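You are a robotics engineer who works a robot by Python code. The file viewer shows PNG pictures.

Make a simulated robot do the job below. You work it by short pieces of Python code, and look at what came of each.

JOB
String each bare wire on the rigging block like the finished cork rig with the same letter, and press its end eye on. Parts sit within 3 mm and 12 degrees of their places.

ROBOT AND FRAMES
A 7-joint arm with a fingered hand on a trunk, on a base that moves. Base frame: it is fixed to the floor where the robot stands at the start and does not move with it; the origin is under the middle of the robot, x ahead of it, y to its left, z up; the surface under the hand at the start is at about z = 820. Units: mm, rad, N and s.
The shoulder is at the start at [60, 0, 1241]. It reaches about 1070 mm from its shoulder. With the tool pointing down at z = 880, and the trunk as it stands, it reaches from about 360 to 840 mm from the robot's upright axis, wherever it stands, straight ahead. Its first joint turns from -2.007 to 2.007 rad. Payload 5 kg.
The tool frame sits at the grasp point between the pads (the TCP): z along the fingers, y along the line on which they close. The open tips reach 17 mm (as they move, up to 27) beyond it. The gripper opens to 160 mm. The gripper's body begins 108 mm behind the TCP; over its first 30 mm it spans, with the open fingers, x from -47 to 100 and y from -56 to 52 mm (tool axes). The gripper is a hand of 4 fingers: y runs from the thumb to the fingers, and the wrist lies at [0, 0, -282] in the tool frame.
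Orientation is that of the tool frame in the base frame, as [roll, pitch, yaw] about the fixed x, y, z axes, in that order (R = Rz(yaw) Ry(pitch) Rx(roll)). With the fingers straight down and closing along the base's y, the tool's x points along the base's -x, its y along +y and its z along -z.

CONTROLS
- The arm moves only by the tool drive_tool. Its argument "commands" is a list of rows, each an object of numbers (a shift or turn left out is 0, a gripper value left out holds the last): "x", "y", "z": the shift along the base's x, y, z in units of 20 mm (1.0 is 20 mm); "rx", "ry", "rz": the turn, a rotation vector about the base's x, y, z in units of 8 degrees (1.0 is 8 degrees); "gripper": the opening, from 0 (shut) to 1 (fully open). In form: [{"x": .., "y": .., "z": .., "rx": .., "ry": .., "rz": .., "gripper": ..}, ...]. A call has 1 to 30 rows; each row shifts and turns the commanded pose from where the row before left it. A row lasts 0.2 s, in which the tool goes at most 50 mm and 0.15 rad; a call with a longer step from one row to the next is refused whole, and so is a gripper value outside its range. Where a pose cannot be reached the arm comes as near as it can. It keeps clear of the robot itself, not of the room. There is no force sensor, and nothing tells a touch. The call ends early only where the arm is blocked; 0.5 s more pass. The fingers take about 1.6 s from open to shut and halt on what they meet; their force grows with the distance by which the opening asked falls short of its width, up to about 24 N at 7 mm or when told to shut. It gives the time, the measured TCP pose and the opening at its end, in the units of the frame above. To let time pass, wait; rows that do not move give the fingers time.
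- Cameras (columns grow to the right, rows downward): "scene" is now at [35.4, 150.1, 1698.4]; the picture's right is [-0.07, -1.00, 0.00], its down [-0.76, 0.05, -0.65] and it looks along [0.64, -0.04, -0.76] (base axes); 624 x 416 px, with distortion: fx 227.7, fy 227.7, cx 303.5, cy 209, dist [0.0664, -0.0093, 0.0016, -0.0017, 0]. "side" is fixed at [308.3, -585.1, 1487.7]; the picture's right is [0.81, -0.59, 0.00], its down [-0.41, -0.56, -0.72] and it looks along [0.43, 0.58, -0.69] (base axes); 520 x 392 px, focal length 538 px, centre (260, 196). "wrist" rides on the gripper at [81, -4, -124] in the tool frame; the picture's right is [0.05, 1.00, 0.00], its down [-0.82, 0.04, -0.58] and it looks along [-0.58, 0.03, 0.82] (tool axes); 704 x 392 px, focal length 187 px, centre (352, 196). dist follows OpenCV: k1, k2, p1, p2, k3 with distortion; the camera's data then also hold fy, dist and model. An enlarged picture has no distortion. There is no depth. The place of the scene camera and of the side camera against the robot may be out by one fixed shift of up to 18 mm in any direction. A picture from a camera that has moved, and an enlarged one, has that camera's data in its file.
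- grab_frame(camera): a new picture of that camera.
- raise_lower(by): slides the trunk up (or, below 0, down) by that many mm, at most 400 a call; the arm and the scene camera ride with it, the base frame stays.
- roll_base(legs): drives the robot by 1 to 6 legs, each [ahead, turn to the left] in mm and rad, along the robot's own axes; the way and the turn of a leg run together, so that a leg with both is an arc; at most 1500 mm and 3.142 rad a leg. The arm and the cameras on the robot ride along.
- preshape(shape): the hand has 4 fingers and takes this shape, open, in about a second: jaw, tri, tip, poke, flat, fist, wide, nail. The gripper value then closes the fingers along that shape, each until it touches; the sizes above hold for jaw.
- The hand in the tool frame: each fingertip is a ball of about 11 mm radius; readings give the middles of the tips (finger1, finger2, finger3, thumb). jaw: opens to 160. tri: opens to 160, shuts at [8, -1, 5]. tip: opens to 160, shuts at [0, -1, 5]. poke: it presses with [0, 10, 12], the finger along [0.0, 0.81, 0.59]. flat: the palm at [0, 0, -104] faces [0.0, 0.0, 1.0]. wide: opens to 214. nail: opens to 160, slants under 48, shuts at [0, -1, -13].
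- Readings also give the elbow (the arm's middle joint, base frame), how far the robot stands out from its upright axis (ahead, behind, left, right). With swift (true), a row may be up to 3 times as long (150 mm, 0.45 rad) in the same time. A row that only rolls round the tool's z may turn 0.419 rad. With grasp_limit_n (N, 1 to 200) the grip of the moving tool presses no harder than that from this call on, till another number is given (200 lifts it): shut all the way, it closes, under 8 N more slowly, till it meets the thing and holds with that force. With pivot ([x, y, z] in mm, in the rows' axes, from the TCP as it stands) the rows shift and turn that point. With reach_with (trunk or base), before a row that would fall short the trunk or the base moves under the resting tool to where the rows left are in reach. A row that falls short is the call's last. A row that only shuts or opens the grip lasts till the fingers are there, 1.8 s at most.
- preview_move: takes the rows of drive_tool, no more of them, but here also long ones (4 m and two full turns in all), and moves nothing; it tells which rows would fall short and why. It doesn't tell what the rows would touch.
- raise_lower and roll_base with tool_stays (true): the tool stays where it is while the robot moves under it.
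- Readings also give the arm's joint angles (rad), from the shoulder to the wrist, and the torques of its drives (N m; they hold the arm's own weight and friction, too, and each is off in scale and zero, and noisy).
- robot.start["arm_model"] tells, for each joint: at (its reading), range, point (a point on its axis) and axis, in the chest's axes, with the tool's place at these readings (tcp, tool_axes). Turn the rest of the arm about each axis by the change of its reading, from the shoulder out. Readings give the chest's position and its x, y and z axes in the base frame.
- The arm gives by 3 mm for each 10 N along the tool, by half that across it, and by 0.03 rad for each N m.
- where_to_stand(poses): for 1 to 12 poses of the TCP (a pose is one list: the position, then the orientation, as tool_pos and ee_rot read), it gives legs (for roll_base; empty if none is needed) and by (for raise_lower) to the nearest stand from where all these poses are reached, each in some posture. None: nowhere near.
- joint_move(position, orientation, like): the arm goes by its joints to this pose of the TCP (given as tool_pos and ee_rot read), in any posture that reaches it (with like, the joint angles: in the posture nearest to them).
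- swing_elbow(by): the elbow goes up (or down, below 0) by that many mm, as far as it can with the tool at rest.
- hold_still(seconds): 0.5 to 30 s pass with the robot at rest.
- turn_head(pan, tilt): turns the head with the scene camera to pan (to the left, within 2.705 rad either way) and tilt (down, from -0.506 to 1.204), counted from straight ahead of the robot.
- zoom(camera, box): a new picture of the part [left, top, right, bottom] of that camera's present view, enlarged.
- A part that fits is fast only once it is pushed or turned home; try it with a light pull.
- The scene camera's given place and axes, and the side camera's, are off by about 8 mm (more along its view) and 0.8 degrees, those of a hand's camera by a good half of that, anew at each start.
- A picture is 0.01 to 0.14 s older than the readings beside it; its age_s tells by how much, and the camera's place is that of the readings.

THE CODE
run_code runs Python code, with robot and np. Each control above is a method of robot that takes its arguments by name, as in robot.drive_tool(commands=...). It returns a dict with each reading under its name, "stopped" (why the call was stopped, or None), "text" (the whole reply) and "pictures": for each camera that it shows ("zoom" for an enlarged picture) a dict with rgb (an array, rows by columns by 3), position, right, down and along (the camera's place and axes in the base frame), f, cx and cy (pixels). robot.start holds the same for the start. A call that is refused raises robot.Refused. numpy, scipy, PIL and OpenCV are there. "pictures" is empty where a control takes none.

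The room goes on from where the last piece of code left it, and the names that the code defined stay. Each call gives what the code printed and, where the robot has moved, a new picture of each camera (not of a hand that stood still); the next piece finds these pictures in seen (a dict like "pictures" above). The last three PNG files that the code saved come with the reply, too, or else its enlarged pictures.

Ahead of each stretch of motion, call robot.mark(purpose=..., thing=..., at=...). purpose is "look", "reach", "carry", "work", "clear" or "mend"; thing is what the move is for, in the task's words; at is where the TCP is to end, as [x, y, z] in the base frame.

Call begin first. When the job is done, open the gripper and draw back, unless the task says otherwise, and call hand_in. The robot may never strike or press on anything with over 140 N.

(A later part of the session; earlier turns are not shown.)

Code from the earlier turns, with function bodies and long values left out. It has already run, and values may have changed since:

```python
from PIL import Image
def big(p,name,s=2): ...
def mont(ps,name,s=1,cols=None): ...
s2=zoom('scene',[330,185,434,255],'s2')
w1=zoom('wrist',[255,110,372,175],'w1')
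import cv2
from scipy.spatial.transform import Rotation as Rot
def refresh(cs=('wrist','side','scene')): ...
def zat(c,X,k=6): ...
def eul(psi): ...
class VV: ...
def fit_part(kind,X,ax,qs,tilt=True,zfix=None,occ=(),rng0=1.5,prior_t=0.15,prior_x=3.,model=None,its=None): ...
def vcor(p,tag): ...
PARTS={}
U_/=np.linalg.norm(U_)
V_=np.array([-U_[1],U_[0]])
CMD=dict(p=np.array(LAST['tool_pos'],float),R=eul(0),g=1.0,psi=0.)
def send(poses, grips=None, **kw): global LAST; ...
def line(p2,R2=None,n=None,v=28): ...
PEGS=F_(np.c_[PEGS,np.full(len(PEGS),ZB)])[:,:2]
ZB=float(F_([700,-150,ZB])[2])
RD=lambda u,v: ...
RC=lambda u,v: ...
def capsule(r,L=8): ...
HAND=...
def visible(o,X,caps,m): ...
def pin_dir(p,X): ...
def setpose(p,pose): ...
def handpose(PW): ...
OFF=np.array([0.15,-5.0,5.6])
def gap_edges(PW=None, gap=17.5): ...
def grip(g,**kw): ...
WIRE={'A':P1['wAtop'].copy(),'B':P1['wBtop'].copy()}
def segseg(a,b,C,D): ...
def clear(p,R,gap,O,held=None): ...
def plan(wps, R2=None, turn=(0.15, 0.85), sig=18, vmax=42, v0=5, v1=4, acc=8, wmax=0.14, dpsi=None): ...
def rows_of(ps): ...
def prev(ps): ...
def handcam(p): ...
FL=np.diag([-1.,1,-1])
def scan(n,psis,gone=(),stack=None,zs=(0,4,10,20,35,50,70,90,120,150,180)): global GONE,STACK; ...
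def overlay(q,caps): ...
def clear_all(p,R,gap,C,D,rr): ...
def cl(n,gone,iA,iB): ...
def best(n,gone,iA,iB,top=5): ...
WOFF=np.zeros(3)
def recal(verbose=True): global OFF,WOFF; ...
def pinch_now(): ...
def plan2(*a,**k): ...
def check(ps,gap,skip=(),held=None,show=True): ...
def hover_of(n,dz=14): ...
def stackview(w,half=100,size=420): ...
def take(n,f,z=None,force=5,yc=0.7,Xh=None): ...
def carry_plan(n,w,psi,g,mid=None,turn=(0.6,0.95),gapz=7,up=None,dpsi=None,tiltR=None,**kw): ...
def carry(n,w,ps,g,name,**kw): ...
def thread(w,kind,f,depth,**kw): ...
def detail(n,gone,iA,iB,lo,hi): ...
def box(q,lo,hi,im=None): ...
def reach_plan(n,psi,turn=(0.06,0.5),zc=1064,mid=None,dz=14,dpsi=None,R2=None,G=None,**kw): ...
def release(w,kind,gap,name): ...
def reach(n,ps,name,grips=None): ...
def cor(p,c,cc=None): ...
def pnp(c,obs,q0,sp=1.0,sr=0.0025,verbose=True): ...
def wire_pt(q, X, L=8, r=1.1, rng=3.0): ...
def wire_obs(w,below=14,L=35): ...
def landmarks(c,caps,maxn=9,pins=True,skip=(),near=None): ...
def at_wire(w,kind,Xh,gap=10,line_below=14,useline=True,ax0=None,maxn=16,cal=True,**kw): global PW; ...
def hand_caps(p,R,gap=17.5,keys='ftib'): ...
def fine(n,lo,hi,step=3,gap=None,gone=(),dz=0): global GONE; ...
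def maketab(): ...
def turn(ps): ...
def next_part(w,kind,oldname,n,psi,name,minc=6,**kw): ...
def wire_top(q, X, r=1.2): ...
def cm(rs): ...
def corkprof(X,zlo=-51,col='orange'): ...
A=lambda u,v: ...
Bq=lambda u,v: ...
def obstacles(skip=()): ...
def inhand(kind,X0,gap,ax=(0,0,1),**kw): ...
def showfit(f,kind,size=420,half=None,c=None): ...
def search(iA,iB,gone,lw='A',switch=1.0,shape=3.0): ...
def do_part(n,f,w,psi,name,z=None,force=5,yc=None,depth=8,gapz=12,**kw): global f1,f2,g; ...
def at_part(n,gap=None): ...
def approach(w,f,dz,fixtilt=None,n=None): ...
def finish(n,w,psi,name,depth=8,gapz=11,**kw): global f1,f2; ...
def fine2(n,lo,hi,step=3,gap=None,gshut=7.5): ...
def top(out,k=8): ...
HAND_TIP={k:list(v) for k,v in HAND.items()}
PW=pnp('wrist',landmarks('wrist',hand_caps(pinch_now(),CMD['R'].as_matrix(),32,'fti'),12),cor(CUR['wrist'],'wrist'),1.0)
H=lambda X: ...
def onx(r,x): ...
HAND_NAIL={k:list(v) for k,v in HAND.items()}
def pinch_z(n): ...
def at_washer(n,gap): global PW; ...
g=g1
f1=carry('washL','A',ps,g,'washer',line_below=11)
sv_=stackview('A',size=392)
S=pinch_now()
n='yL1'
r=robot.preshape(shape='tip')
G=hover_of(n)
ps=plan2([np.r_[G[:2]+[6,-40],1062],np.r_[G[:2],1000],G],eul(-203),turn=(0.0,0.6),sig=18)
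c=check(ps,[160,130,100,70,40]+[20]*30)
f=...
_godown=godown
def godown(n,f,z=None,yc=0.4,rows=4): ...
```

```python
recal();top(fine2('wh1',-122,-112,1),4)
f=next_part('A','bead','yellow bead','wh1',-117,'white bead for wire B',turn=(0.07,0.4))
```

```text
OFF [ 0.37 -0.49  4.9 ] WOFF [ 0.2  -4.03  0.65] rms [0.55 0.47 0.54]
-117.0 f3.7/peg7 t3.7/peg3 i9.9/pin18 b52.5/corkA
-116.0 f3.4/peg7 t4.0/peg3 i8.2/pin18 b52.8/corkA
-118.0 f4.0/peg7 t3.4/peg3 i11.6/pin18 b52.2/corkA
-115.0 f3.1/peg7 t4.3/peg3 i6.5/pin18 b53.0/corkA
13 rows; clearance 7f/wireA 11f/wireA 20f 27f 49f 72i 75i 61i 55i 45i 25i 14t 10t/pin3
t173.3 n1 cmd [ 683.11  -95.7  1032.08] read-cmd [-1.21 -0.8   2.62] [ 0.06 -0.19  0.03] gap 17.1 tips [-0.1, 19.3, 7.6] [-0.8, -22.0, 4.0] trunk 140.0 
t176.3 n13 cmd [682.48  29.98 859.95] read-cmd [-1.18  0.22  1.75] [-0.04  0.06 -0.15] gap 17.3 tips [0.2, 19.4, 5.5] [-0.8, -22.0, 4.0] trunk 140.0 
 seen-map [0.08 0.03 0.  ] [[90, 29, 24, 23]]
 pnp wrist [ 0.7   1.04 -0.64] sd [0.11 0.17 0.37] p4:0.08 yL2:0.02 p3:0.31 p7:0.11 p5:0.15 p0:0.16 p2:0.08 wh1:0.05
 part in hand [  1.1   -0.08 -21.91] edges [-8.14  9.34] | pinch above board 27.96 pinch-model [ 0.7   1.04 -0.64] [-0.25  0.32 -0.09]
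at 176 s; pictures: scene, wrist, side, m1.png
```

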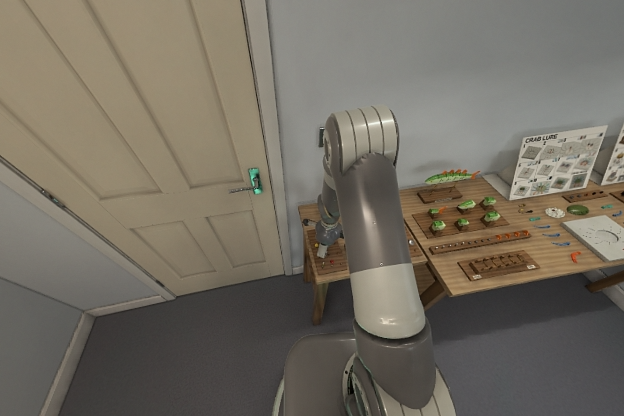

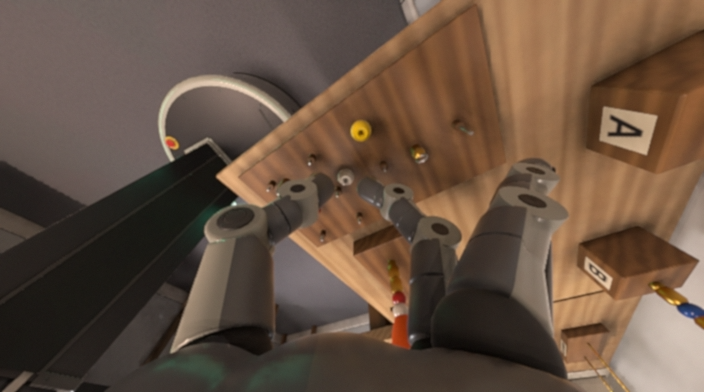

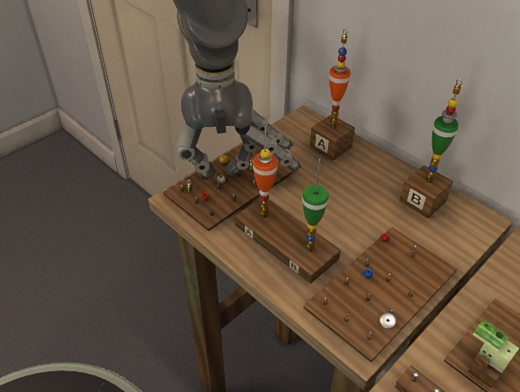

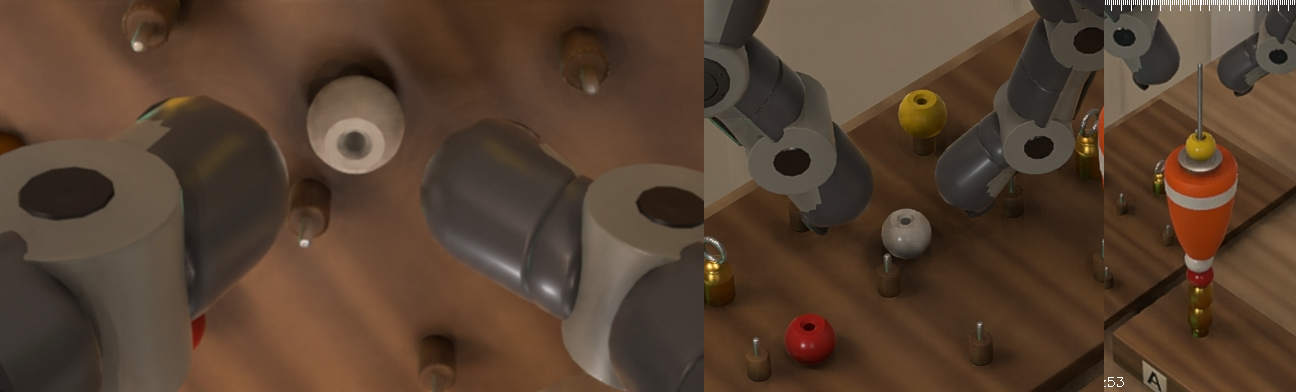

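```python
def take_loose(n,f,name,w,force=3,z=None,yc=0.3):
    global g
    z=z or ZB+14.1;P=PARTS[n]
    send(godown(n,f,z+2.5,yc,3));f=at_part(n)
    goal=np.r_[P['X'][:2],z]-f['hR'][:,1]*yc;d=goal-f['hp'];d[:2]*=0.9
    send([(CMD['p']+d*[1,1,0.4],CMD['R']),(CMD['p']+d,CMD['R'])])
    r=grip(0,grasp_limit_n=force);refresh(['wrist'])
    g0=inhand(P['kind'],[0,0,P['X'][2]-z],max(r['finger_gap'],6),prior_x=0.7,prior_t=0.06)
    if np.linalg.norm(g0['X'][:2])>1.3: g=g0;mont(g0['ims']+[cv2.resize(g0['p']['rgb'],(431,240))],'m1.png',1.3);print('off centre');return False
    robot.mark(purpose='carry',thing='%s onto wire %s'%(name,w),at=[float(WIRE[w][0]),float(WIRE[w][1]),1040])
    p0=CMD['p'].copy();r=send([(p0+[0,0,h],CMD['R']) for h in(2,6)]);refresh(['wrist'])
    g=inhand(P['kind'],g0['X'],max(r['finger_gap'],6),ax=g0['ax'],prior_x=0.7,prior_t=0.06)
    ok=r['finger_gap']>4.5 and sum(g['stat'][0])>55 and np.linalg.norm(g['X']-g0['X'])<1.2
    g['ims']=g0['ims']+g['ims'];mont(g['ims']+[cv2.resize(g['p']['rgb'],(431,240))],'m1.png',1.3);return ok
if take_loose('wh1',f,'white bead','B'): finish('wh1','B',-128,'white bead',mid=[np.r_[PARTS['wh1']['X'][:2],1060]],v0=7)
```

```text
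t177.2 n3 cmd [681.76  29.43 848.58] read-cmd [-1.86  0.47  0.32] [-0.04  0.06 -0.15] gap 17.3 tips [0.2, 19.4, 5.5] [-0.8, -22.0, 4.0] trunk 140.0 
 seen-map [ 0.06 -0.01  0.  ] [[84, 31, 21, 22]]
 pnp wrist [ 0.21  0.73 -0.74] sd [0.11 0.19 0.39] p4:0.12 yL2:0.03 p3:0.33 p7:0.12 p5:0.11 p2:0.07 wh1:0.04
 part in hand [ -0.13   0.57 -10.44] edges [-7.91  9.34] | pinch above board 16.50 pinch-model [ 0.21  0.73 -0.74] [-0.21  0.34 -0.12]
t177.9 n2 cmd [681.97  29.39 846.19] read-cmd [-0.67  0.41  1.31] [ 0.07  0.   -0.15] gap 17.3 tips [0.2, 19.4, 5.5] [-0.8, -22.0, 4.0] trunk 140.0 
t179.0 n1 cmd [681.97  29.39 846.19] read-cmd [-0.87  0.41  1.51] [ 0.07  0.   -0.15] gap 5.1 tips [-0.6, 14.2, 7.0] [-0.2, -17.6, 5.1] trunk 140.0 
 in hand [-0.32 -0.19 -8.35] [ 0.15 -0.04] [[37, 22, 11, 7]]
t179.9 n2 cmd [681.97  29.39 852.19] read-cmd [-1.77 -0.69  0.51] [ 0.07  0.   -0.15] gap 5.4 tips [-0.6, 14.2, 7.0] [-0.1, -15.0, 3.8] trunk 140.0 
 in hand [-0.47  0.02 -8.48] [0.17 3.25] [[37, 21, 19, 8]]
15 rows; clearance 10h/pin4 16h 28i 50i 57i 63i 77i 74f 42f 25h 25h 36t 27h 15h 10h/wireB
t183.2 n15 cmd [ 699.22 -195.85 1056.92] read-cmd [-2.12 -1.05  1.58] [-0.19  0.03 -0.15] gap 5.5 tips [-0.6, 14.2, 7.0] [-0.1, -15.0, 3.8] trunk 140.0 
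 pnp wrist [-0.29 -0.62  0.11] sd [0.2  0.22 0.16] sBblue:0.13 redR2:0.11 bl2:0.08 redL:0.08 p15:0.16 p5:0.23 p12:0.11 p2:0.20 p16:0.16 p9:0.10 p13:0.12 p1:0.20 p17:0.19 LB0:0.05 LB1:0.09 LB2:0.10
 bottom-wiretop [-1.1  -0.84 10.22] tilt [ 5.04 -2.98] | in hand [ 0.   -0.21 -9.39] [-0.15  5.8 ] [[30, 32, 15, 8], [44, 16, 15, 10]] | wire in side 0.49 | rot [-0.49  0.39 -0.17]
t184.6 n6 cmd [ 700.14 -194.9  1038.8 ] read-cmd [-1.84  0.    0.8 ] [-0.19  0.03 -0.26] gap 7.3 tips [0.0, 13.3, 5.6] [-0.5, -17.1, 4.0] trunk 140.0 
 pnp wrist [-0.26 -0.42  0.32] sd [0.27 0.31 0.17] redR2:0.03 bl2:0.12 redL:0.07 p15:0.16 p5:0.29 p12:0.09 p2:0.22 p16:0.14 p9:0.08 p13:0.11 p1:0.24 p17:0.17 LB0:0.03 LB1:0.11 LB2:2.29
 bottom-wiretop [ 0.4   0.3  -7.41] tilt [-0.54  0.74] | in hand [-0.26 -0.49 -9.08] [ 0.28 -0.84] [[38, 22, 14, 7], [47, 32, 18, 17]] | wire in side 0.04 | rot [-0.44  0.29 -0.24]
at 185 s; pictures: scene, wrist, side, m1.png
```

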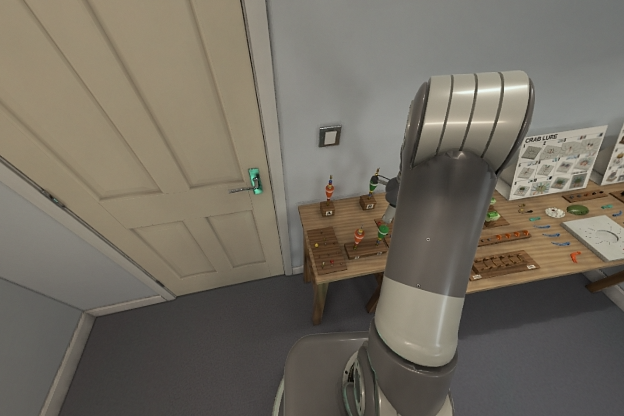

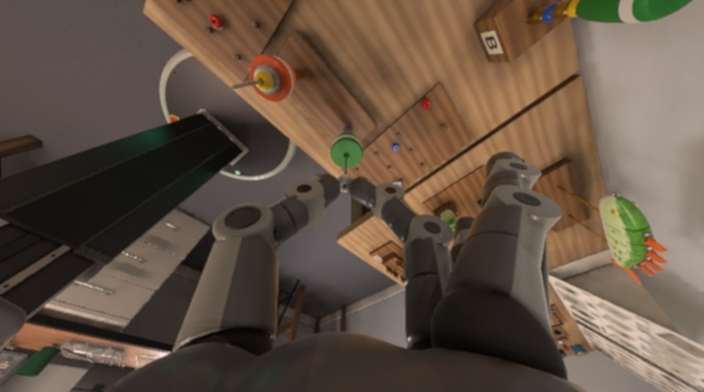

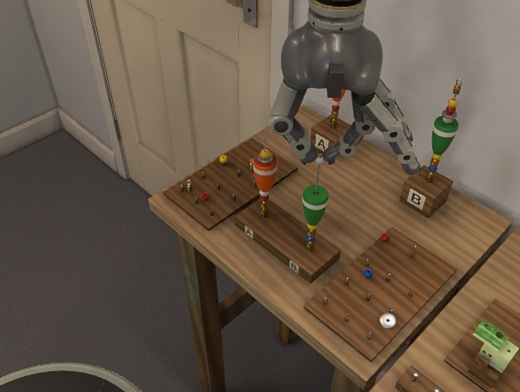

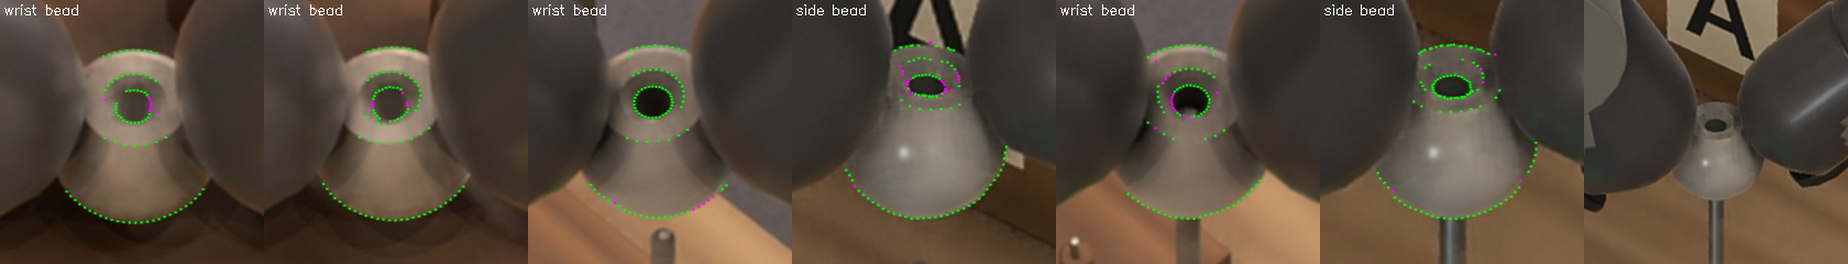

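```python
X=PARTS['washR']['X'];refresh()
ff=fit_part('washer',X,PARTS['washR']['ax'],[cor(zat('side',X),'side'),vcor({**s2,'cam':'scene'},'t0'),vcor({**w1,'cam':'wrist'},'t0') if False else cor(zat('side',X,9),'side')][:2],rng0=1.0)
print(X,PARTS['washR']['ax'],ff['X'],ff['ax'],ff['stat'],PEGS[14]);mont(ff['ims'],'m1.png',1.5)
BR=dict(c=PEGS[13]+U_*27.5,hu=107.5,hv=60)   # right board: centre, half sizes
print('board corners',[BR['c']+a*BR['hu']*U_+b*BR['hv']*V_ for a in(-1,1) for b in(-1,1)])
def ground(caps):
    best=99
    for a,b,r in caps:
        for P in np.linspace(a,b,8):
            u=max(abs((P[:2]-BR['c'])@U_)-BR['hu'],0);v=max(abs((P[:2]-BR['c'])@V_)-BR['hv'],0)
            best=min(best,np.sqrt(u*u+v*v+max(P[2]-ZB,0)**2)-r,P[2]-(ZB-6.2)-r)
    return best
ax=PARTS['washR']['ax'];lean=np.cross([0,0,1],ax);lean/=np.linalg.norm(lean)
def wpose(psi,t): 
    R=Rot.from_rotvec(lean*np.radians(t))*eul(psi);return X-R.apply([0,-0.5,-7.8]),R
HAND.update({k:list(v) for k,v in HAND_NAIL.items()});Isag=HAND['i'];Iup=[c for s in(1,-1) for c in(([s*30,125,-19.5],[s*30,105,-40],10.6),([s*30,103,-40],[s*30,33,-107],13))]
O=obstacles(['washR']);C=np.array([o[1] for o in O]);D=np.array([o[2] for o in O]);rr=np.array([o[3] for o in O])
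HAND['i']=Iup
for t in(0,10,16,22):
    for psi in(14,20,26,32,38,44):
        p,R=wpose(psi,t);Rm=R.as_matrix();b=[]
        for k in'ftib':
            d=np.min([segseg(a,bb,C,D)-rr-r for z,gp in((0,26),(0,12),(10,26),(30,26),(70,26)) for a,bb,r in hand_caps(p+[0,0,z],Rm,gp,k)],0)
            b.append('%s%.1f/%s'%(k,d.min(),O[d.argmin()][0])+('(g%.1f)'%ground(hand_caps(p,Rm,26,k)) if k!='b' else ''))
        print(t,psi,' '.join(b))
HAND.update({k:list(v) for k,v in HAND_TIP.items()})
```

```text
[ 709.78 -357.69  833.07] [-0.39 -0.19  0.9 ] [ 710.01 -357.61  832.6 ] [-0.36 -0.15  0.92] [[52, 32, 32], [47, 20, 31]] [ 721.82 -352.2 ]
board corners [array([ 645.6 , -383.58]), array([ 628.12, -264.86]), array([ 858.31, -352.25]), array([ 840.82, -233.54])]
0 14 f7.0/pin13(g2.4) t9.5/peg14(g2.5) i-7.3/block(g13.3) b73.6/lure1
0 20 f8.3/peg14(g2.4) t8.4/peg14(g2.4) i-6.1/block(g11.4) b75.0/lure1
0 26 f9.3/peg14(g2.4) t7.4/peg14(g2.4) i-8.4/block(g8.3) b76.6/lure1
0 32 f7.6/pin10(g2.4) t6.3/peg14(g2.4) i-2.5/block(g10.0) b75.5/lure1
0 38 f3.7/pin10(g2.4) t5.1/peg14(g2.4) i8.6/block(g13.3) b74.0/lure1
0 44 f1.1/pin10(g2.4) t4.0/peg14(g2.4) i17.2/pin9(g13.1) b72.8/lure1
10 14 f7.5/peg14(g3.0) t9.4/peg14(g1.8) i1.4/block(g12.7) b73.8/lure1
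10 20 f8.7/peg14(g2.7) t8.4/peg14(g2.1) i1.3/block(g8.8) b74.9/lure1
10 26 f9.3/pin10(g2.3) t7.3/peg14(g2.4) i-3.1/block(g3.4) b76.4/lure1
10 32 f4.6/pin10(g1.9) t6.2/peg14(g2.7) i1.1/block(g5.0) b77.9/lure1
10 38 f0.5/pin10(g1.6) t5.1/peg14(g3.0) i10.7/block(g3.6) b76.2/lure1
10 44 f-2.2/pin10(g1.3) t4.0/peg14(g3.2) i15.6/pin9(g1.5) b74.8/lure1
16 14 f7.6/peg14(g3.0) t9.4/peg14(g1.1) i2.1/corkB(g12.2) b74.8/lure1
16 20 f8.8/peg14(g2.4) t8.4/peg14(g1.6) i3.6/corkB(g7.2) b75.8/lure1
16 26 f7.7/pin10(g1.8) t7.3/peg14(g2.1) i0.1/block(g0.5) b77.1/lure1
16 32 f2.9/pin10(g1.3) t6.3/peg14(g2.5) i3.3/block(g1.2) b78.0/lpin
16 38 f-1.4/pin10(g0.7) t5.2/peg14(g2.9) i12.0/block(g-2.2) b78.3/lure1
16 44 f-4.0/pin10(g0.2) t4.1/peg14(g3.3) i14.8/pin9(g-5.5) b76.8/lure1
22 14 f7.8/peg14(g3.0) t9.3/peg14(g0.3) i3.2/corkB(g11.5) b69.4/lpin
22 20 f8.9/peg14(g2.2) t8.4/peg14(g1.0) i5.3/corkB(g5.6) b69.5/lpin
22 26 f6.0/pin10(g1.4) t7.4/peg14(g1.6) i3.3/block(g-2.0) b69.9/lpin
22 32 f1.1/pin10(g0.6) t6.4/peg14(g2.2) i5.5/block(g-3.4) b70.5/lpin
22 38 f-3.2/pin10(g-0.1) t5.3/peg14(g2.8) i13.2/block(g-8.0) b71.4/lpin
22 44 f-5.5/pin10(g-0.8) t4.3/peg14(g3.4) i14.1/pin9(g-12.5) b72.4/lpin
at 185 s; pictures: m1.png
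```

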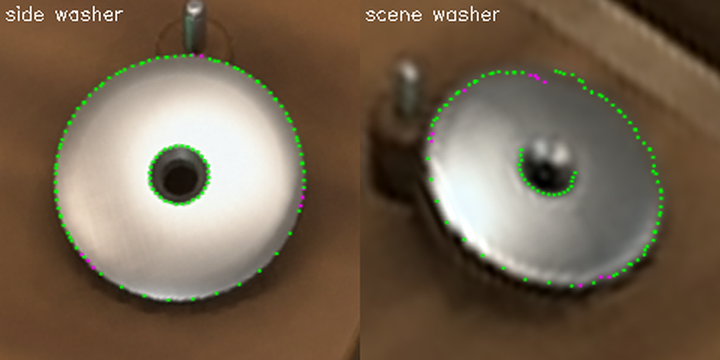

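```python
PARTS['washR']['X']=ff['X'].copy();PARTS['washR']['ax']=ff['ax'].copy()
recal();o=fine2('redR2',-50,-10,4);top(o,5)
Xr=PARTS['redR2']['X']
ps,c=reach_plan('redR2',-34,turn=(0.04,0.55),mid=[np.r_[Xr[:2]+[-10,4],1064],np.r_[Xr[:2],1020]]);prev(ps)
```

```text
OFF [ 0.38 -0.48  4.9 ] WOFF [ 0.2  -4.02  0.63] rms [0.54 0.5  0.53]
-30.0 f49.0/peg19 t20.9/pin19 i19.5/sByel b13.2/corkB
-34.0 f48.4/peg19 t23.1/pin19 i12.6/sByel b16.3/corkB
-14.0 f50.7/peg19 t13.1/pin19 i47.0/sByel b11.7/corkB
-10.0 f51.0/peg19 t11.4/pin19 i53.7/sByel b14.1/corkB
-26.0 f49.5/peg19 t18.8/pin19 i26.4/sByel b11.1/corkB
20 rows; clearance 11t/wireB 16t 22t 22t 26t 34t 43t 32i 19i 11i/sByel 10i/sByel 13i 23i 31i 28i 26i 26i 19i 14i 11f/redR2
every row is in reach
at 185 s; pictures: scene, wrist, side
```

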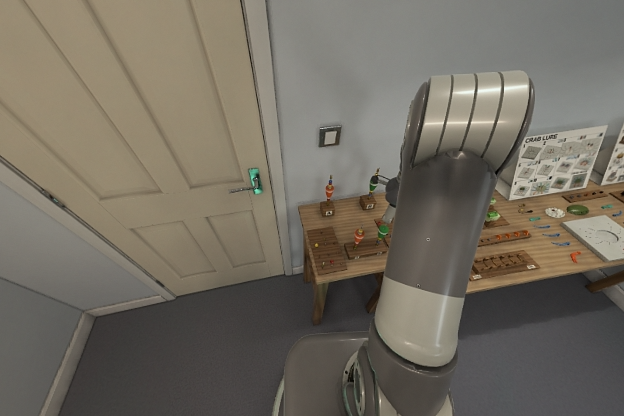

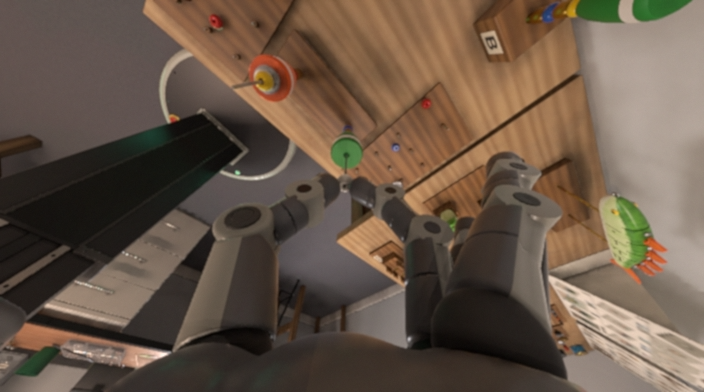

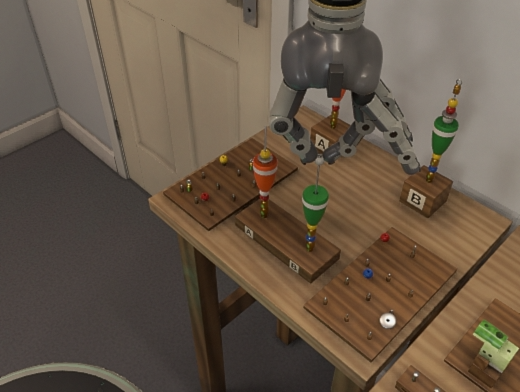

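```python
f=next_part('B','bead','white bead','redR2',-30,'red bead for wire A',turn=(0.03,0.36),mid=[np.r_[Xr[:2]+[-10,4],1064],np.r_[Xr[:2],1020]],minc=11)
```

```text
22 rows; clearance 11t/wireB 16t 22t 22t 22t 23t 26t 30t 36t 43t 51t 59t 68t 76i 53i 39i 34i 32i 29b 25i 17f 11f/redR2
t185.9 n1 cmd [ 700.14 -194.9  1038.8 ] read-cmd [-1.84 -0.2   1.3 ] [-0.26 -0.06 -0.15] gap 18.3 tips [0.1, 18.4, 5.6] [1.2, -21.7, 3.7] trunk 140.0 
t190.8 n22 cmd [ 819.67 -241.26  859.97] read-cmd [-1.17 -0.54  1.23] [ 0.25 -0.21 -0.06] gap 18.4 tips [0.1, 18.4, 5.6] [1.2, -21.7, 3.7] trunk 140.0 
 seen-map [-0.04 -0.1   0.  ] [[71, 20, 29, 24]]
 pnp wrist [-0.35 -0.37  0.67] sd [0.13 0.15 0.27] bl2:0.12 p15:0.15 p16:0.10 p17:0.08 p12:0.17 p13:0.10 p10:0.11 p11:0.09 redR2:0.02
 part in hand [ -0.08   0.39 -23.21] edges [-8.94  9.58] | pinch above board 29.27 pinch-model [-0.35 -0.37  0.67] [-0.02 -0.54 -0.04]
at 191 s; pictures: scene, wrist, side, m1.png
```

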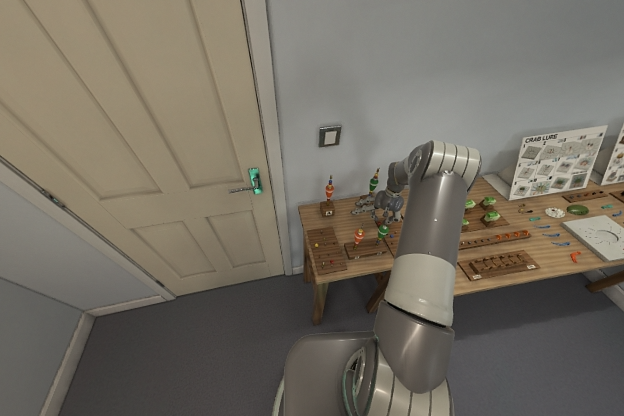

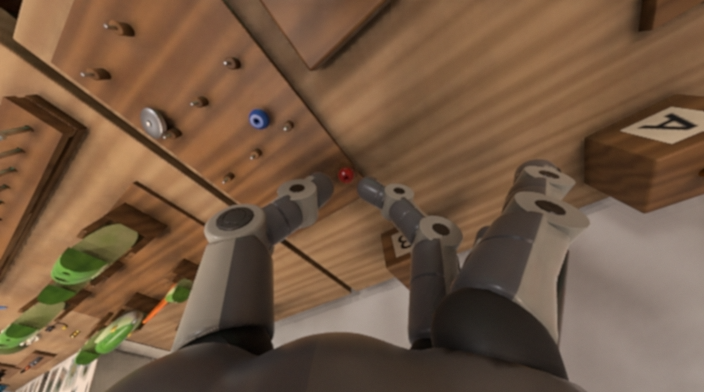

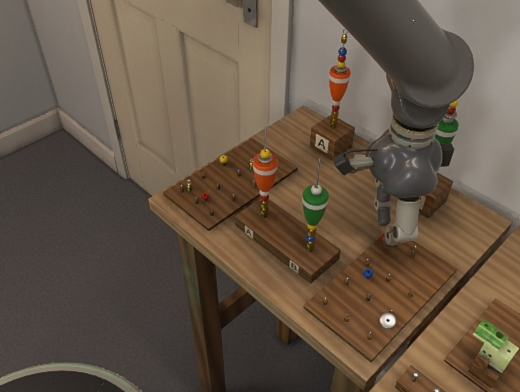

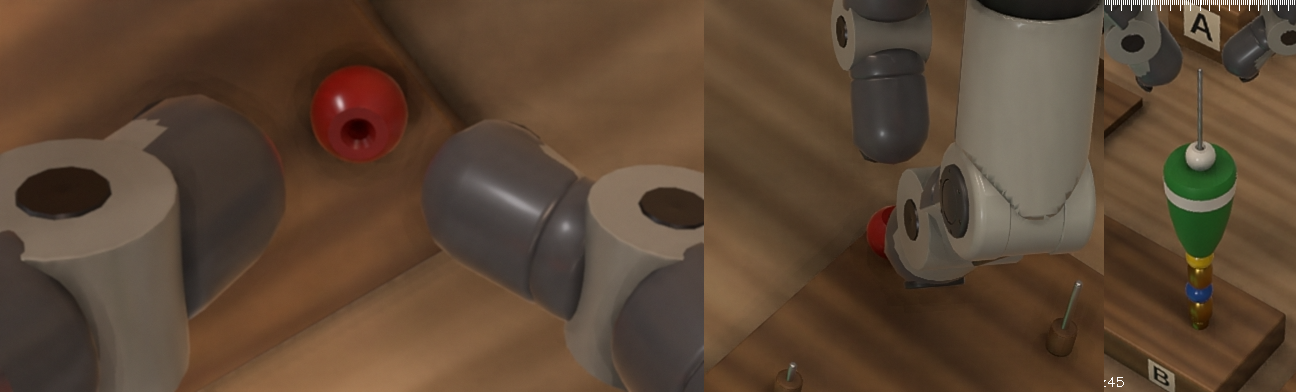

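```python
if take_loose('redR2',f,'red bead','A'): finish('redR2','A',25,'red bead',mid=[np.r_[Xr[:2],1010],np.r_[Xr[:2]+[-22,24],1066]],v0=7,turn=(0.3,0.95))
```

```text
t191.7 n3 cmd [ 819.75 -241.27  847.3 ] read-cmd [-0.65 -1.23  1.3 ] [ 0.29 -0.37 -0.06] gap 18.4 tips [0.1, 18.4, 5.6] [1.2, -21.7, 3.7] trunk 140.0 
 seen-map [ 0.08 -0.07  0.  ] [[72, 21, 28, 24]]
 pnp wrist [ 0.16 -0.51  0.2 ] sd [0.12 0.14 0.26] bl2:0.09 p15:0.17 p16:0.12 p17:0.11 p12:0.15 p13:0.07 p10:0.09 p11:0.10 redR2:0.02
 part in hand [ -0.55   0.29 -10.06] edges [-9.03  9.46] | pinch above board 16.13 pinch-model [ 0.16 -0.51  0.2 ] [-0.01 -0.54 -0.08]
t192.2 n2 cmd [ 819.4  -241.03  845.27] read-cmd [-1.8  -0.37  2.03] [ 0.29 -0.37 -0.06] gap 18.5 tips [0.1, 18.4, 5.6] [1.2, -21.7, 3.7] trunk 140.0 
t193.5 n1 cmd [ 819.4  -241.03  845.27] read-cmd [-2.   -0.27  1.93] [ 0.29 -0.37 -0.06] gap 7.8 tips [0.1, 13.7, 6.3] [-0.1, -15.8, 4.0] trunk 140.0 
 in hand [ 0.03  0.12 -7.93] [0.45 1.33] [[41, 10, 31, 11]]
t194.4 n2 cmd [ 819.4  -241.03  851.27] read-cmd [-1.1  -0.57  0.83] [ 0.12 -0.2   0.  ] gap 6.8 tips [0.1, 13.7, 6.3] [-0.1, -15.8, 4.0] trunk 140.0 
 in hand [-0.24  0.35 -8.08] [0.57 1.74] [[35, 8, 26, 9]]
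15 rows; clearance 18b 21i 27i 32b 33i 39i 64i 88i 61i 44i 42i 39f 27f 16h 10h/wireA
t197.8 n15 cmd [ 685.06  -95.02 1056.53] read-cmd [-2.36  0.92  1.37] [0.06 0.09 0.13] gap 6.8 tips [0.1, 13.7, 6.3] [-0.1, -15.8, 4.0] trunk 140.0 
 pnp wrist [-0.14  0.76  0.92] sd [0.19 0.11 0.14] sAblue:0.02 sAred:0.07 redL:0.08 bl2:0.03 yL2:0.08 sAred0:0.10 p2:0.12 p5:0.15 p1:0.21 p9:0.11 p4:0.29 p8:0.21 p12:0.03 p0:0.26 p7:0.20 p10:0.11 LA0:0.00 LA1:0.00
 bottom-wiretop [ 0.94  1.3  10.39] tilt [-1.1   1.42] | in hand [ 0.8   0.37 -9.62] [0.03 1.83] [[28, 23, 22, 14], [34, 20, 14, 7]] | wire in side 0.01 | rot [ 0.25 -0.36 -0.07]
t199.4 n6 cmd [ 684.15  -96.37 1038.24] read-cmd [-2.55 -0.03  1.36] [0.16 0.14 0.13] gap 6.8 tips [0.1, 13.7, 6.3] [-0.1, -15.8, 4.0] trunk 140.0 
 pnp wrist [-0.03  0.52  0.71] sd [0.17 0.12 0.14] sAblue:0.01 redL:0.05 sAred:0.08 bl2:0.07 yL2:0.07 sAred0:0.13 p2:0.17 p5:0.26 p1:0.21 p9:0.12 p4:0.15 p8:0.21 p12:0.07 p0:0.24 p7:0.25 p10:0.13 LA0:0.02
 bottom-wiretop [ 0.11 -0.21 -7.88] tilt [-1.68  0.91] | in hand [ 0.72  0.42 -9.39] [-0.73  1.71] [[30, 17, 22, 13], [34, 25, 12, 6]] | wire in side 0.01 | rot [ 0.33 -0.3  -0.12]
at 199 s; pictures: scene, wrist, side, m1.png
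```

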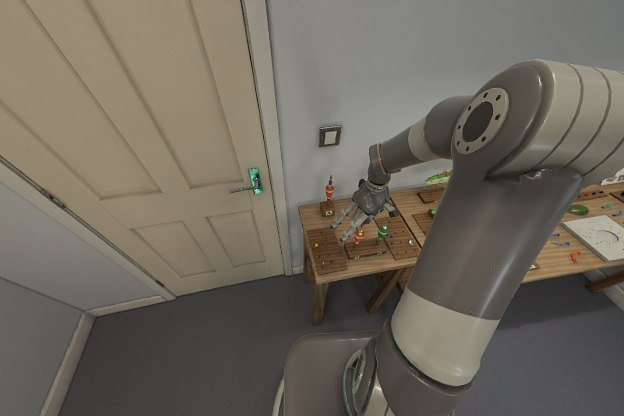

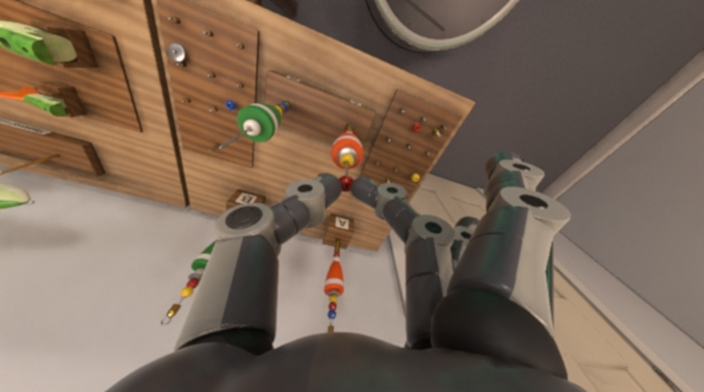

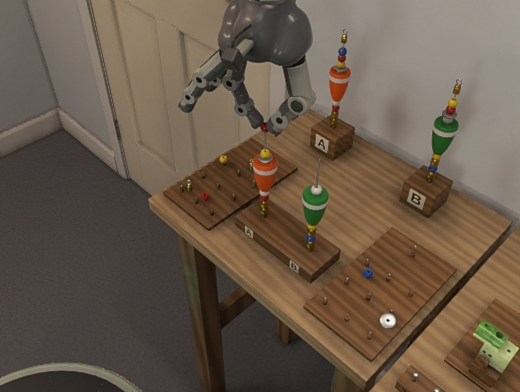

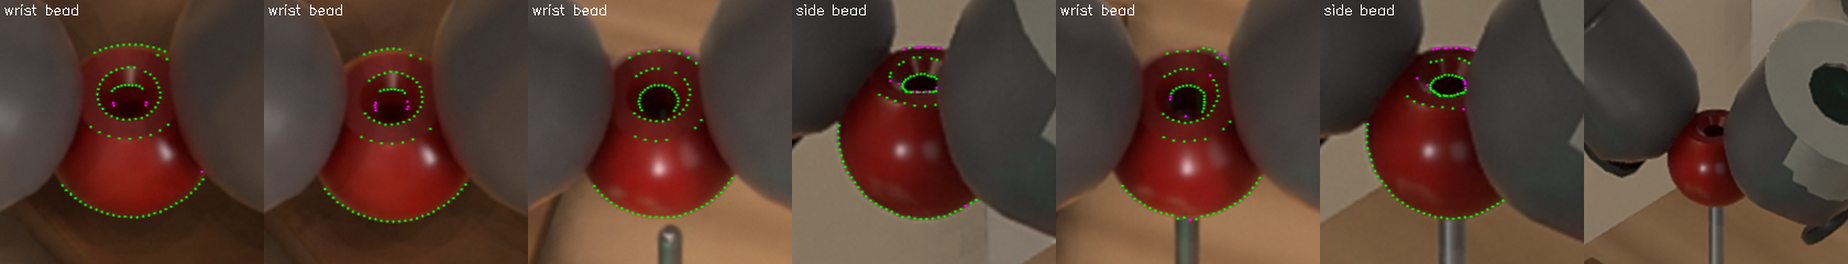

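```python
release('A','bead',22,'red bead');sv_=stackview('A',size=392)
S=pinch_now();r=send(line(CMD['p']+[-2,-8,1060-S[2]],n=3))
X=PARTS['washR']['X'];ax=PARTS['washR']['ax'];lean=np.cross([0,0,1],ax);lean/=np.linalg.norm(lean)
robot.mark(purpose='reach',thing='washer for wire B',at=[float(a) for a in X])
r=robot.preshape(shape='nail');LAST=r;HAND.update({k:list(v) for k,v in HAND_NAIL.items()});HAND['i']=Iup
recal();pW,RW_=wpose(22,20);up=-RW_.apply([0,0,1]);print(pW-[0,0,ZB],up)
G=pW+up*26
ps=plan2([np.array([668,-330,1062.]),pW+up*160,G],RW_,turn=(0.25,0.62),sig=22)
c=check(ps,[160,130,100,70,40]+[27]*30,['washR']);prev(ps+[(ps[-1][0]-up*26,RW_)])
Image.fromarray(sv_).save('m1.png')
```

```text
t200.8 n1 cmd [ 684.15  -96.37 1038.24] read-cmd [-2.55 -0.03  1.56] [0.16 0.14 0.13] gap 20.5 tips [0.2, 22.7, 6.3] [0.1, -23.5, 4.7] trunk 140.0 
t201.8 n3 cmd [ 682.15 -104.37 1064.27] read-cmd [-1.75 -0.23  0.73] [0.16 0.14 0.13] gap 20.5 tips [0.2, 22.7, 6.3] [0.1, -23.5, 4.7] trunk 140.0 
 OFF [ 0.35 -0.46  4.9 ] WOFF [ 0.19 -4.    0.69] rms [0.52 0.5  0.55]
[ 712.29 -356.13   -1.83] [-0.32 -0.13  0.94]
15 rows; clearance 40t 38t 38t 38t 43t 51f 70i 61i 59i 52i 36i 26i 26i 27i 22f
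every row is in reach
at 203 s; pictures: scene, wrist, side, m1.png
```

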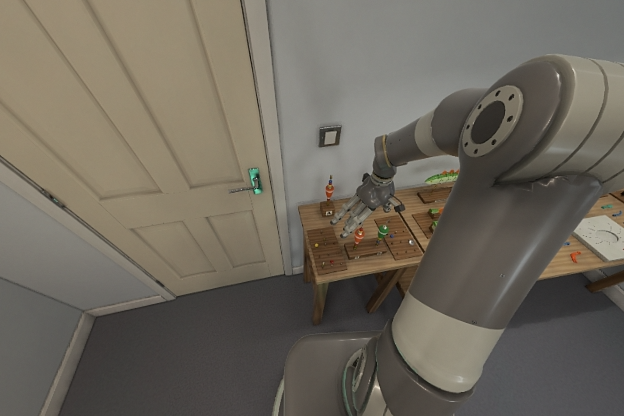

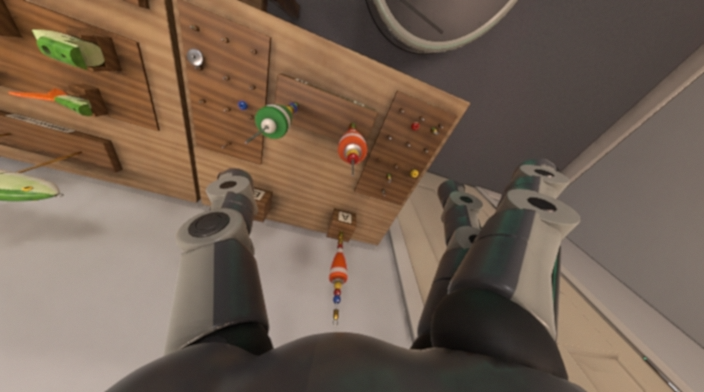

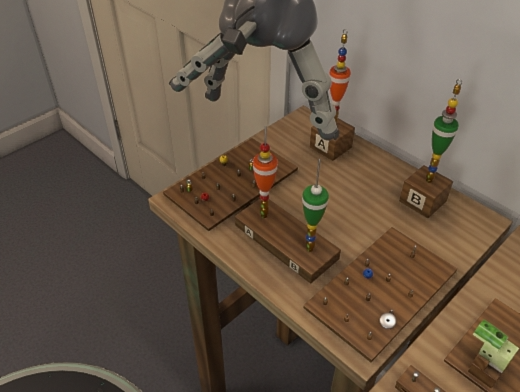

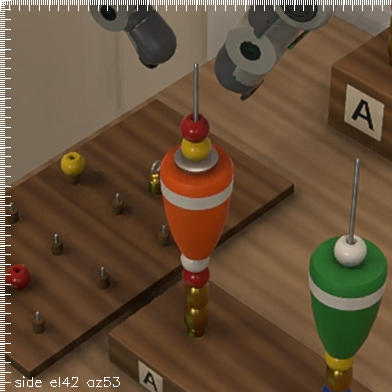

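```python
r=send(ps,[26.5/160]*len(ps));print(r['fingertips'])
f=at_washer('washR',26.5)
hp,hR=f['hp'],f['hR']
ff=fit_part('washer',X,ax,[setpose(f['pw'],PW),cor(zat('side',X),'side'),vcor({**s2,'cam':'scene'},'t0')],occ=hand_caps(hp,hR,26.5,'ft'),rng0=1.0);print(ff['X']-X,ff['ax'],ff['stat'])
pg=zat('wrist',hp+hR@[0,0,0],4.5)
Image.fromarray(np.hstack([pg['rgb'],zat('side',X+[0,0,10],4.5)['rgb']])).save('m1.png');mont(ff['ims'],'m2.png')
```

```text
t206.2 n15 cmd [ 702.46 -355.61  853.74] read-cmd [-1.76 -0.59 -1.04] [0.09 0.23 0.12] gap 25.8 tips [-0.1, 24.4, -11.0] [-0.6, -25.8, -14.2] trunk 140.0 
[[30.6, 124.8, -15.2], [-0.1, 24.4, -11.0], [-30.3, 124.9, -15.5], [-0.6, -25.8, -14.2]]
 seen-map [1.09 0.36 0.  ] [[63, 26, 24]]
 pnp wrist [-1.65 -0.6  -0.44] sd [0.21 0.12 0.22] p11:0.09 p10:0.08 p17:0.12 p16:0.18 p9:0.05 p15:0.26 sBblue:0.03 redL:0.03 yL2:0.17 p5:0.87 p2:0.69 p4:0.95 washR:0.58
 in hand [  1.77  -0.62 -18.39] nails above board 26.35
[0.14 0.02 0.59] [-0.38 -0.14  0.91] [[79, 28, 32], [16, 0, 5], [22, 0, 8]]
at 206 s; pictures: scene, wrist, side, m1.png, m2.png
```

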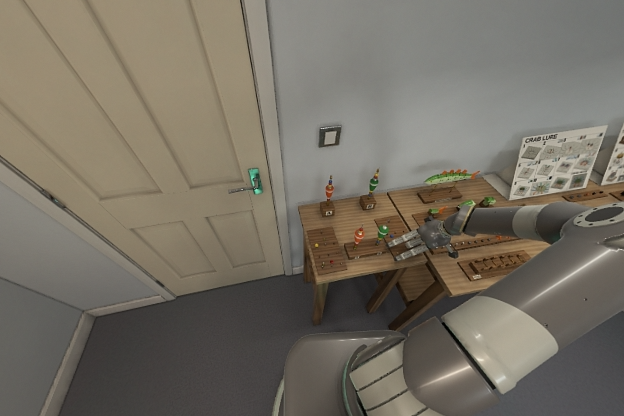

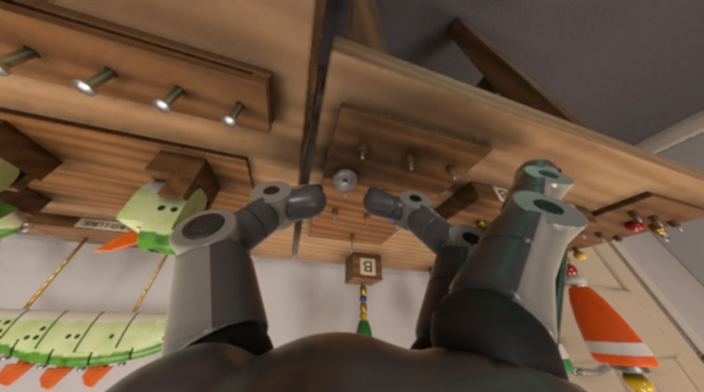

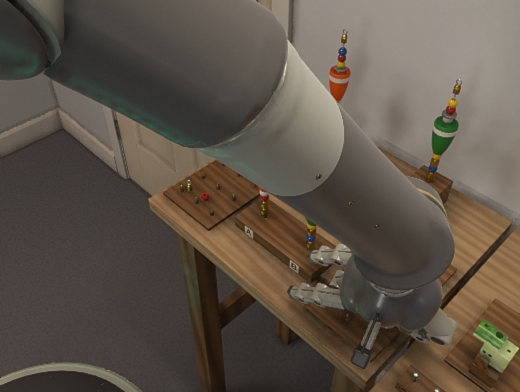

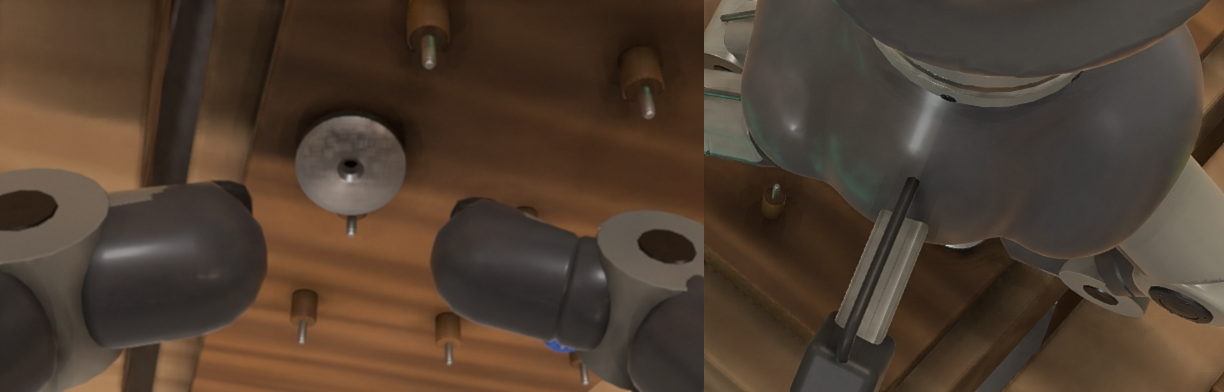

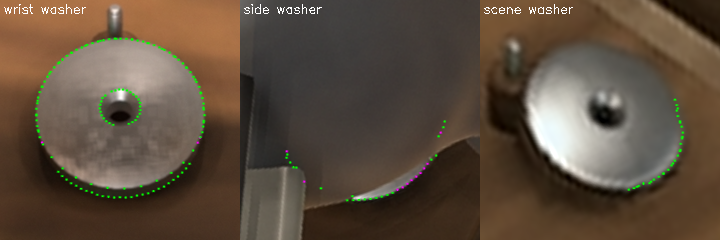

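```python
print(LAST['elbow'],LAST['joint angles'])
PARTS['washR']['X']=X=np.array([710.0,-357.6,833.15]);PARTS['washR']['ax']=ax=ff['ax'].copy()
f=at_washer('washR',26.5);e=f['hp']-pinch_now()
goal=X-f['hR']@np.array([0,-0.3,-7.6]);ps=line(CMD['p']+goal-f['hp']+0.3*e,n=5);c=check(ps,26.5,['washR'])
if min(c)[0]>3:
    r=send(ps);f=at_washer('washR',26.5);print(np.degrees((FL@f['hR'].T@ax)[:2]))
    big(zat('wrist',X),'m1.png',1.5)
```

```text
[353.7, -319.4, 1410.9] [1.206, 1.035, 0.572, 1.696, -0.499, 0.487, -2.655]
 seen-map [0.45 0.09 0.  ] [[77, 26, 31]]
 pnp wrist [-1.64 -0.58 -0.4 ] sd [0.21 0.11 0.21] p11:0.11 p10:0.04 p17:0.08 p16:0.14 p9:0.01 p15:0.24 sBblue:0.04 redL:0.02 yL2:0.23 p5:0.86 p2:0.68 p4:0.95 washR:0.17
 in hand [  1.93  -0.62 -17.9 ] nails above board 26.40
5 rows; clearance 21f 16f 10i/block 4i/block 2i/block
at 206 s; pictures: 1469_zoom.png, 1470_zoom.png, 1471_zoom.png
```

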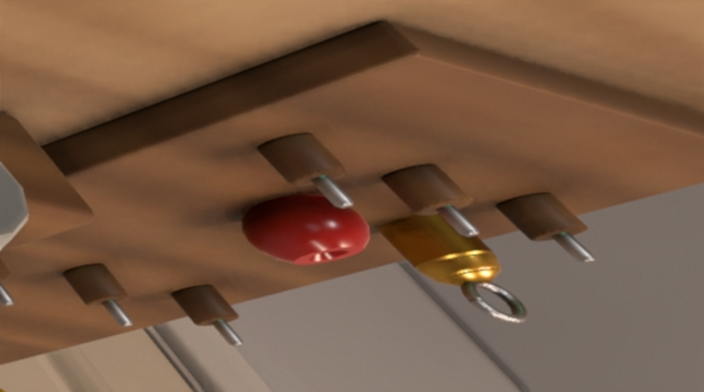

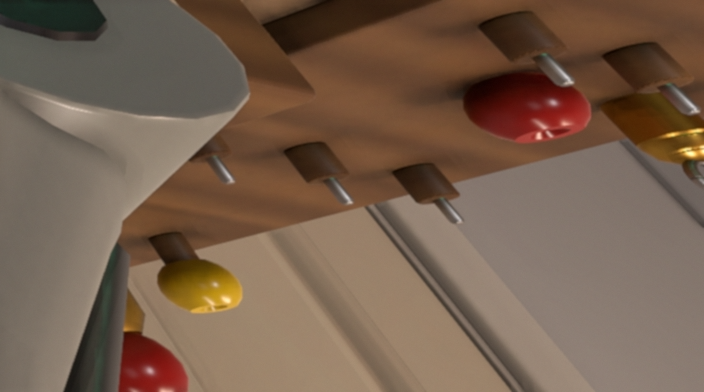

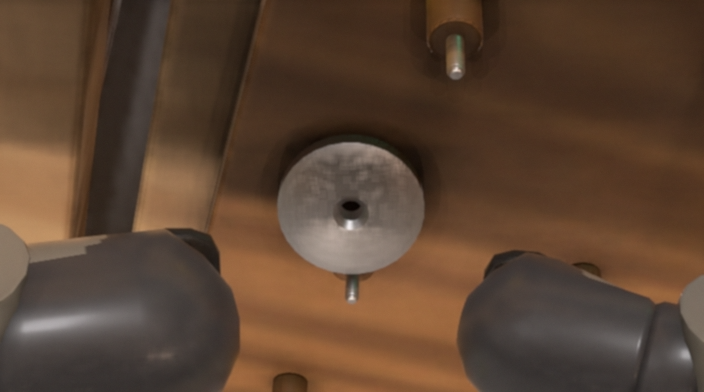

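```python
R2=Rot.from_rotvec(lean*np.radians(2.2))*CMD['R'];hR2=Rot.from_rotvec(lean*np.radians(2.2)).as_matrix()@f['hR']
goal=X-hR2@np.array([0,-0.3,-7.5])-0.7*e
ps=line(goal-R2.apply(OFF)-WOFF,R2,n=5);c=check(ps,26.5,['washR']);print('ground',[round(ground(hand_caps(goal+0.7*e,hR2,26.5,k)),1) for k in'fti'])
if min(c)[0]>2.5:
    r=send(ps);f=at_washer('washR',26.5);print(np.degrees((FL@f['hR'].T@ax)[:2]))
    big(zat('wrist',X),'m1.png',1.5)
```

```text
5 rows; clearance 21f 16f 11i/block 5i/block 3i/block
ground [np.float64(1.7), np.float64(2.1), np.float64(1.0)]
t207.7 n5 cmd [ 711.89 -351.97  830.48] read-cmd [-0.99 -0.53  2.02] [-0.17 -0.04 -0.18] gap 25.8 tips [-0.1, 24.4, -11.0] [-0.6, -25.8, -14.2] trunk 140.0 
 seen-map [0.66 0.09 0.  ] [[80, 27, 30]]
 pnp wrist [-0.64 -0.52  0.59] sd [0.22 0.12 0.19] p11:0.04 p10:0.16 p17:0.10 p16:0.15 p9:0.22 p15:0.67 sBblue:0.03 redL:0.34 yL2:0.19 p5:1.01 p2:0.79 washR:0.21
 in hand [-0.71 -0.06  6.86] nails above board 4.18
[-1.31  0.48]
Traceback (most recent call last):
  File "code109", line 7, in <module>
    big(zat('wrist',X),'m1.png',1.5)
    ~~~^^^^^^^^^^^^^^^^^^^^^^^^^^^^^
  File "code2", line 3, in big
    im=Image.fromarray(p['rgb']); im=im.resize((im.width*s,im.height*s),Image.LANCZOS); im.save(name)
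                                     ~~~~~~~~~^^^^^^^^^^^^^^^^^^^^^^^^^^^^^^^^^^^^^^^^
TypeError: 'float' object cannot be interpreted as an integer
at 208 s; pictures: scene, wrist, side, 1486_zoom.png, 1487_zoom.png, 1488_zoom.png
```

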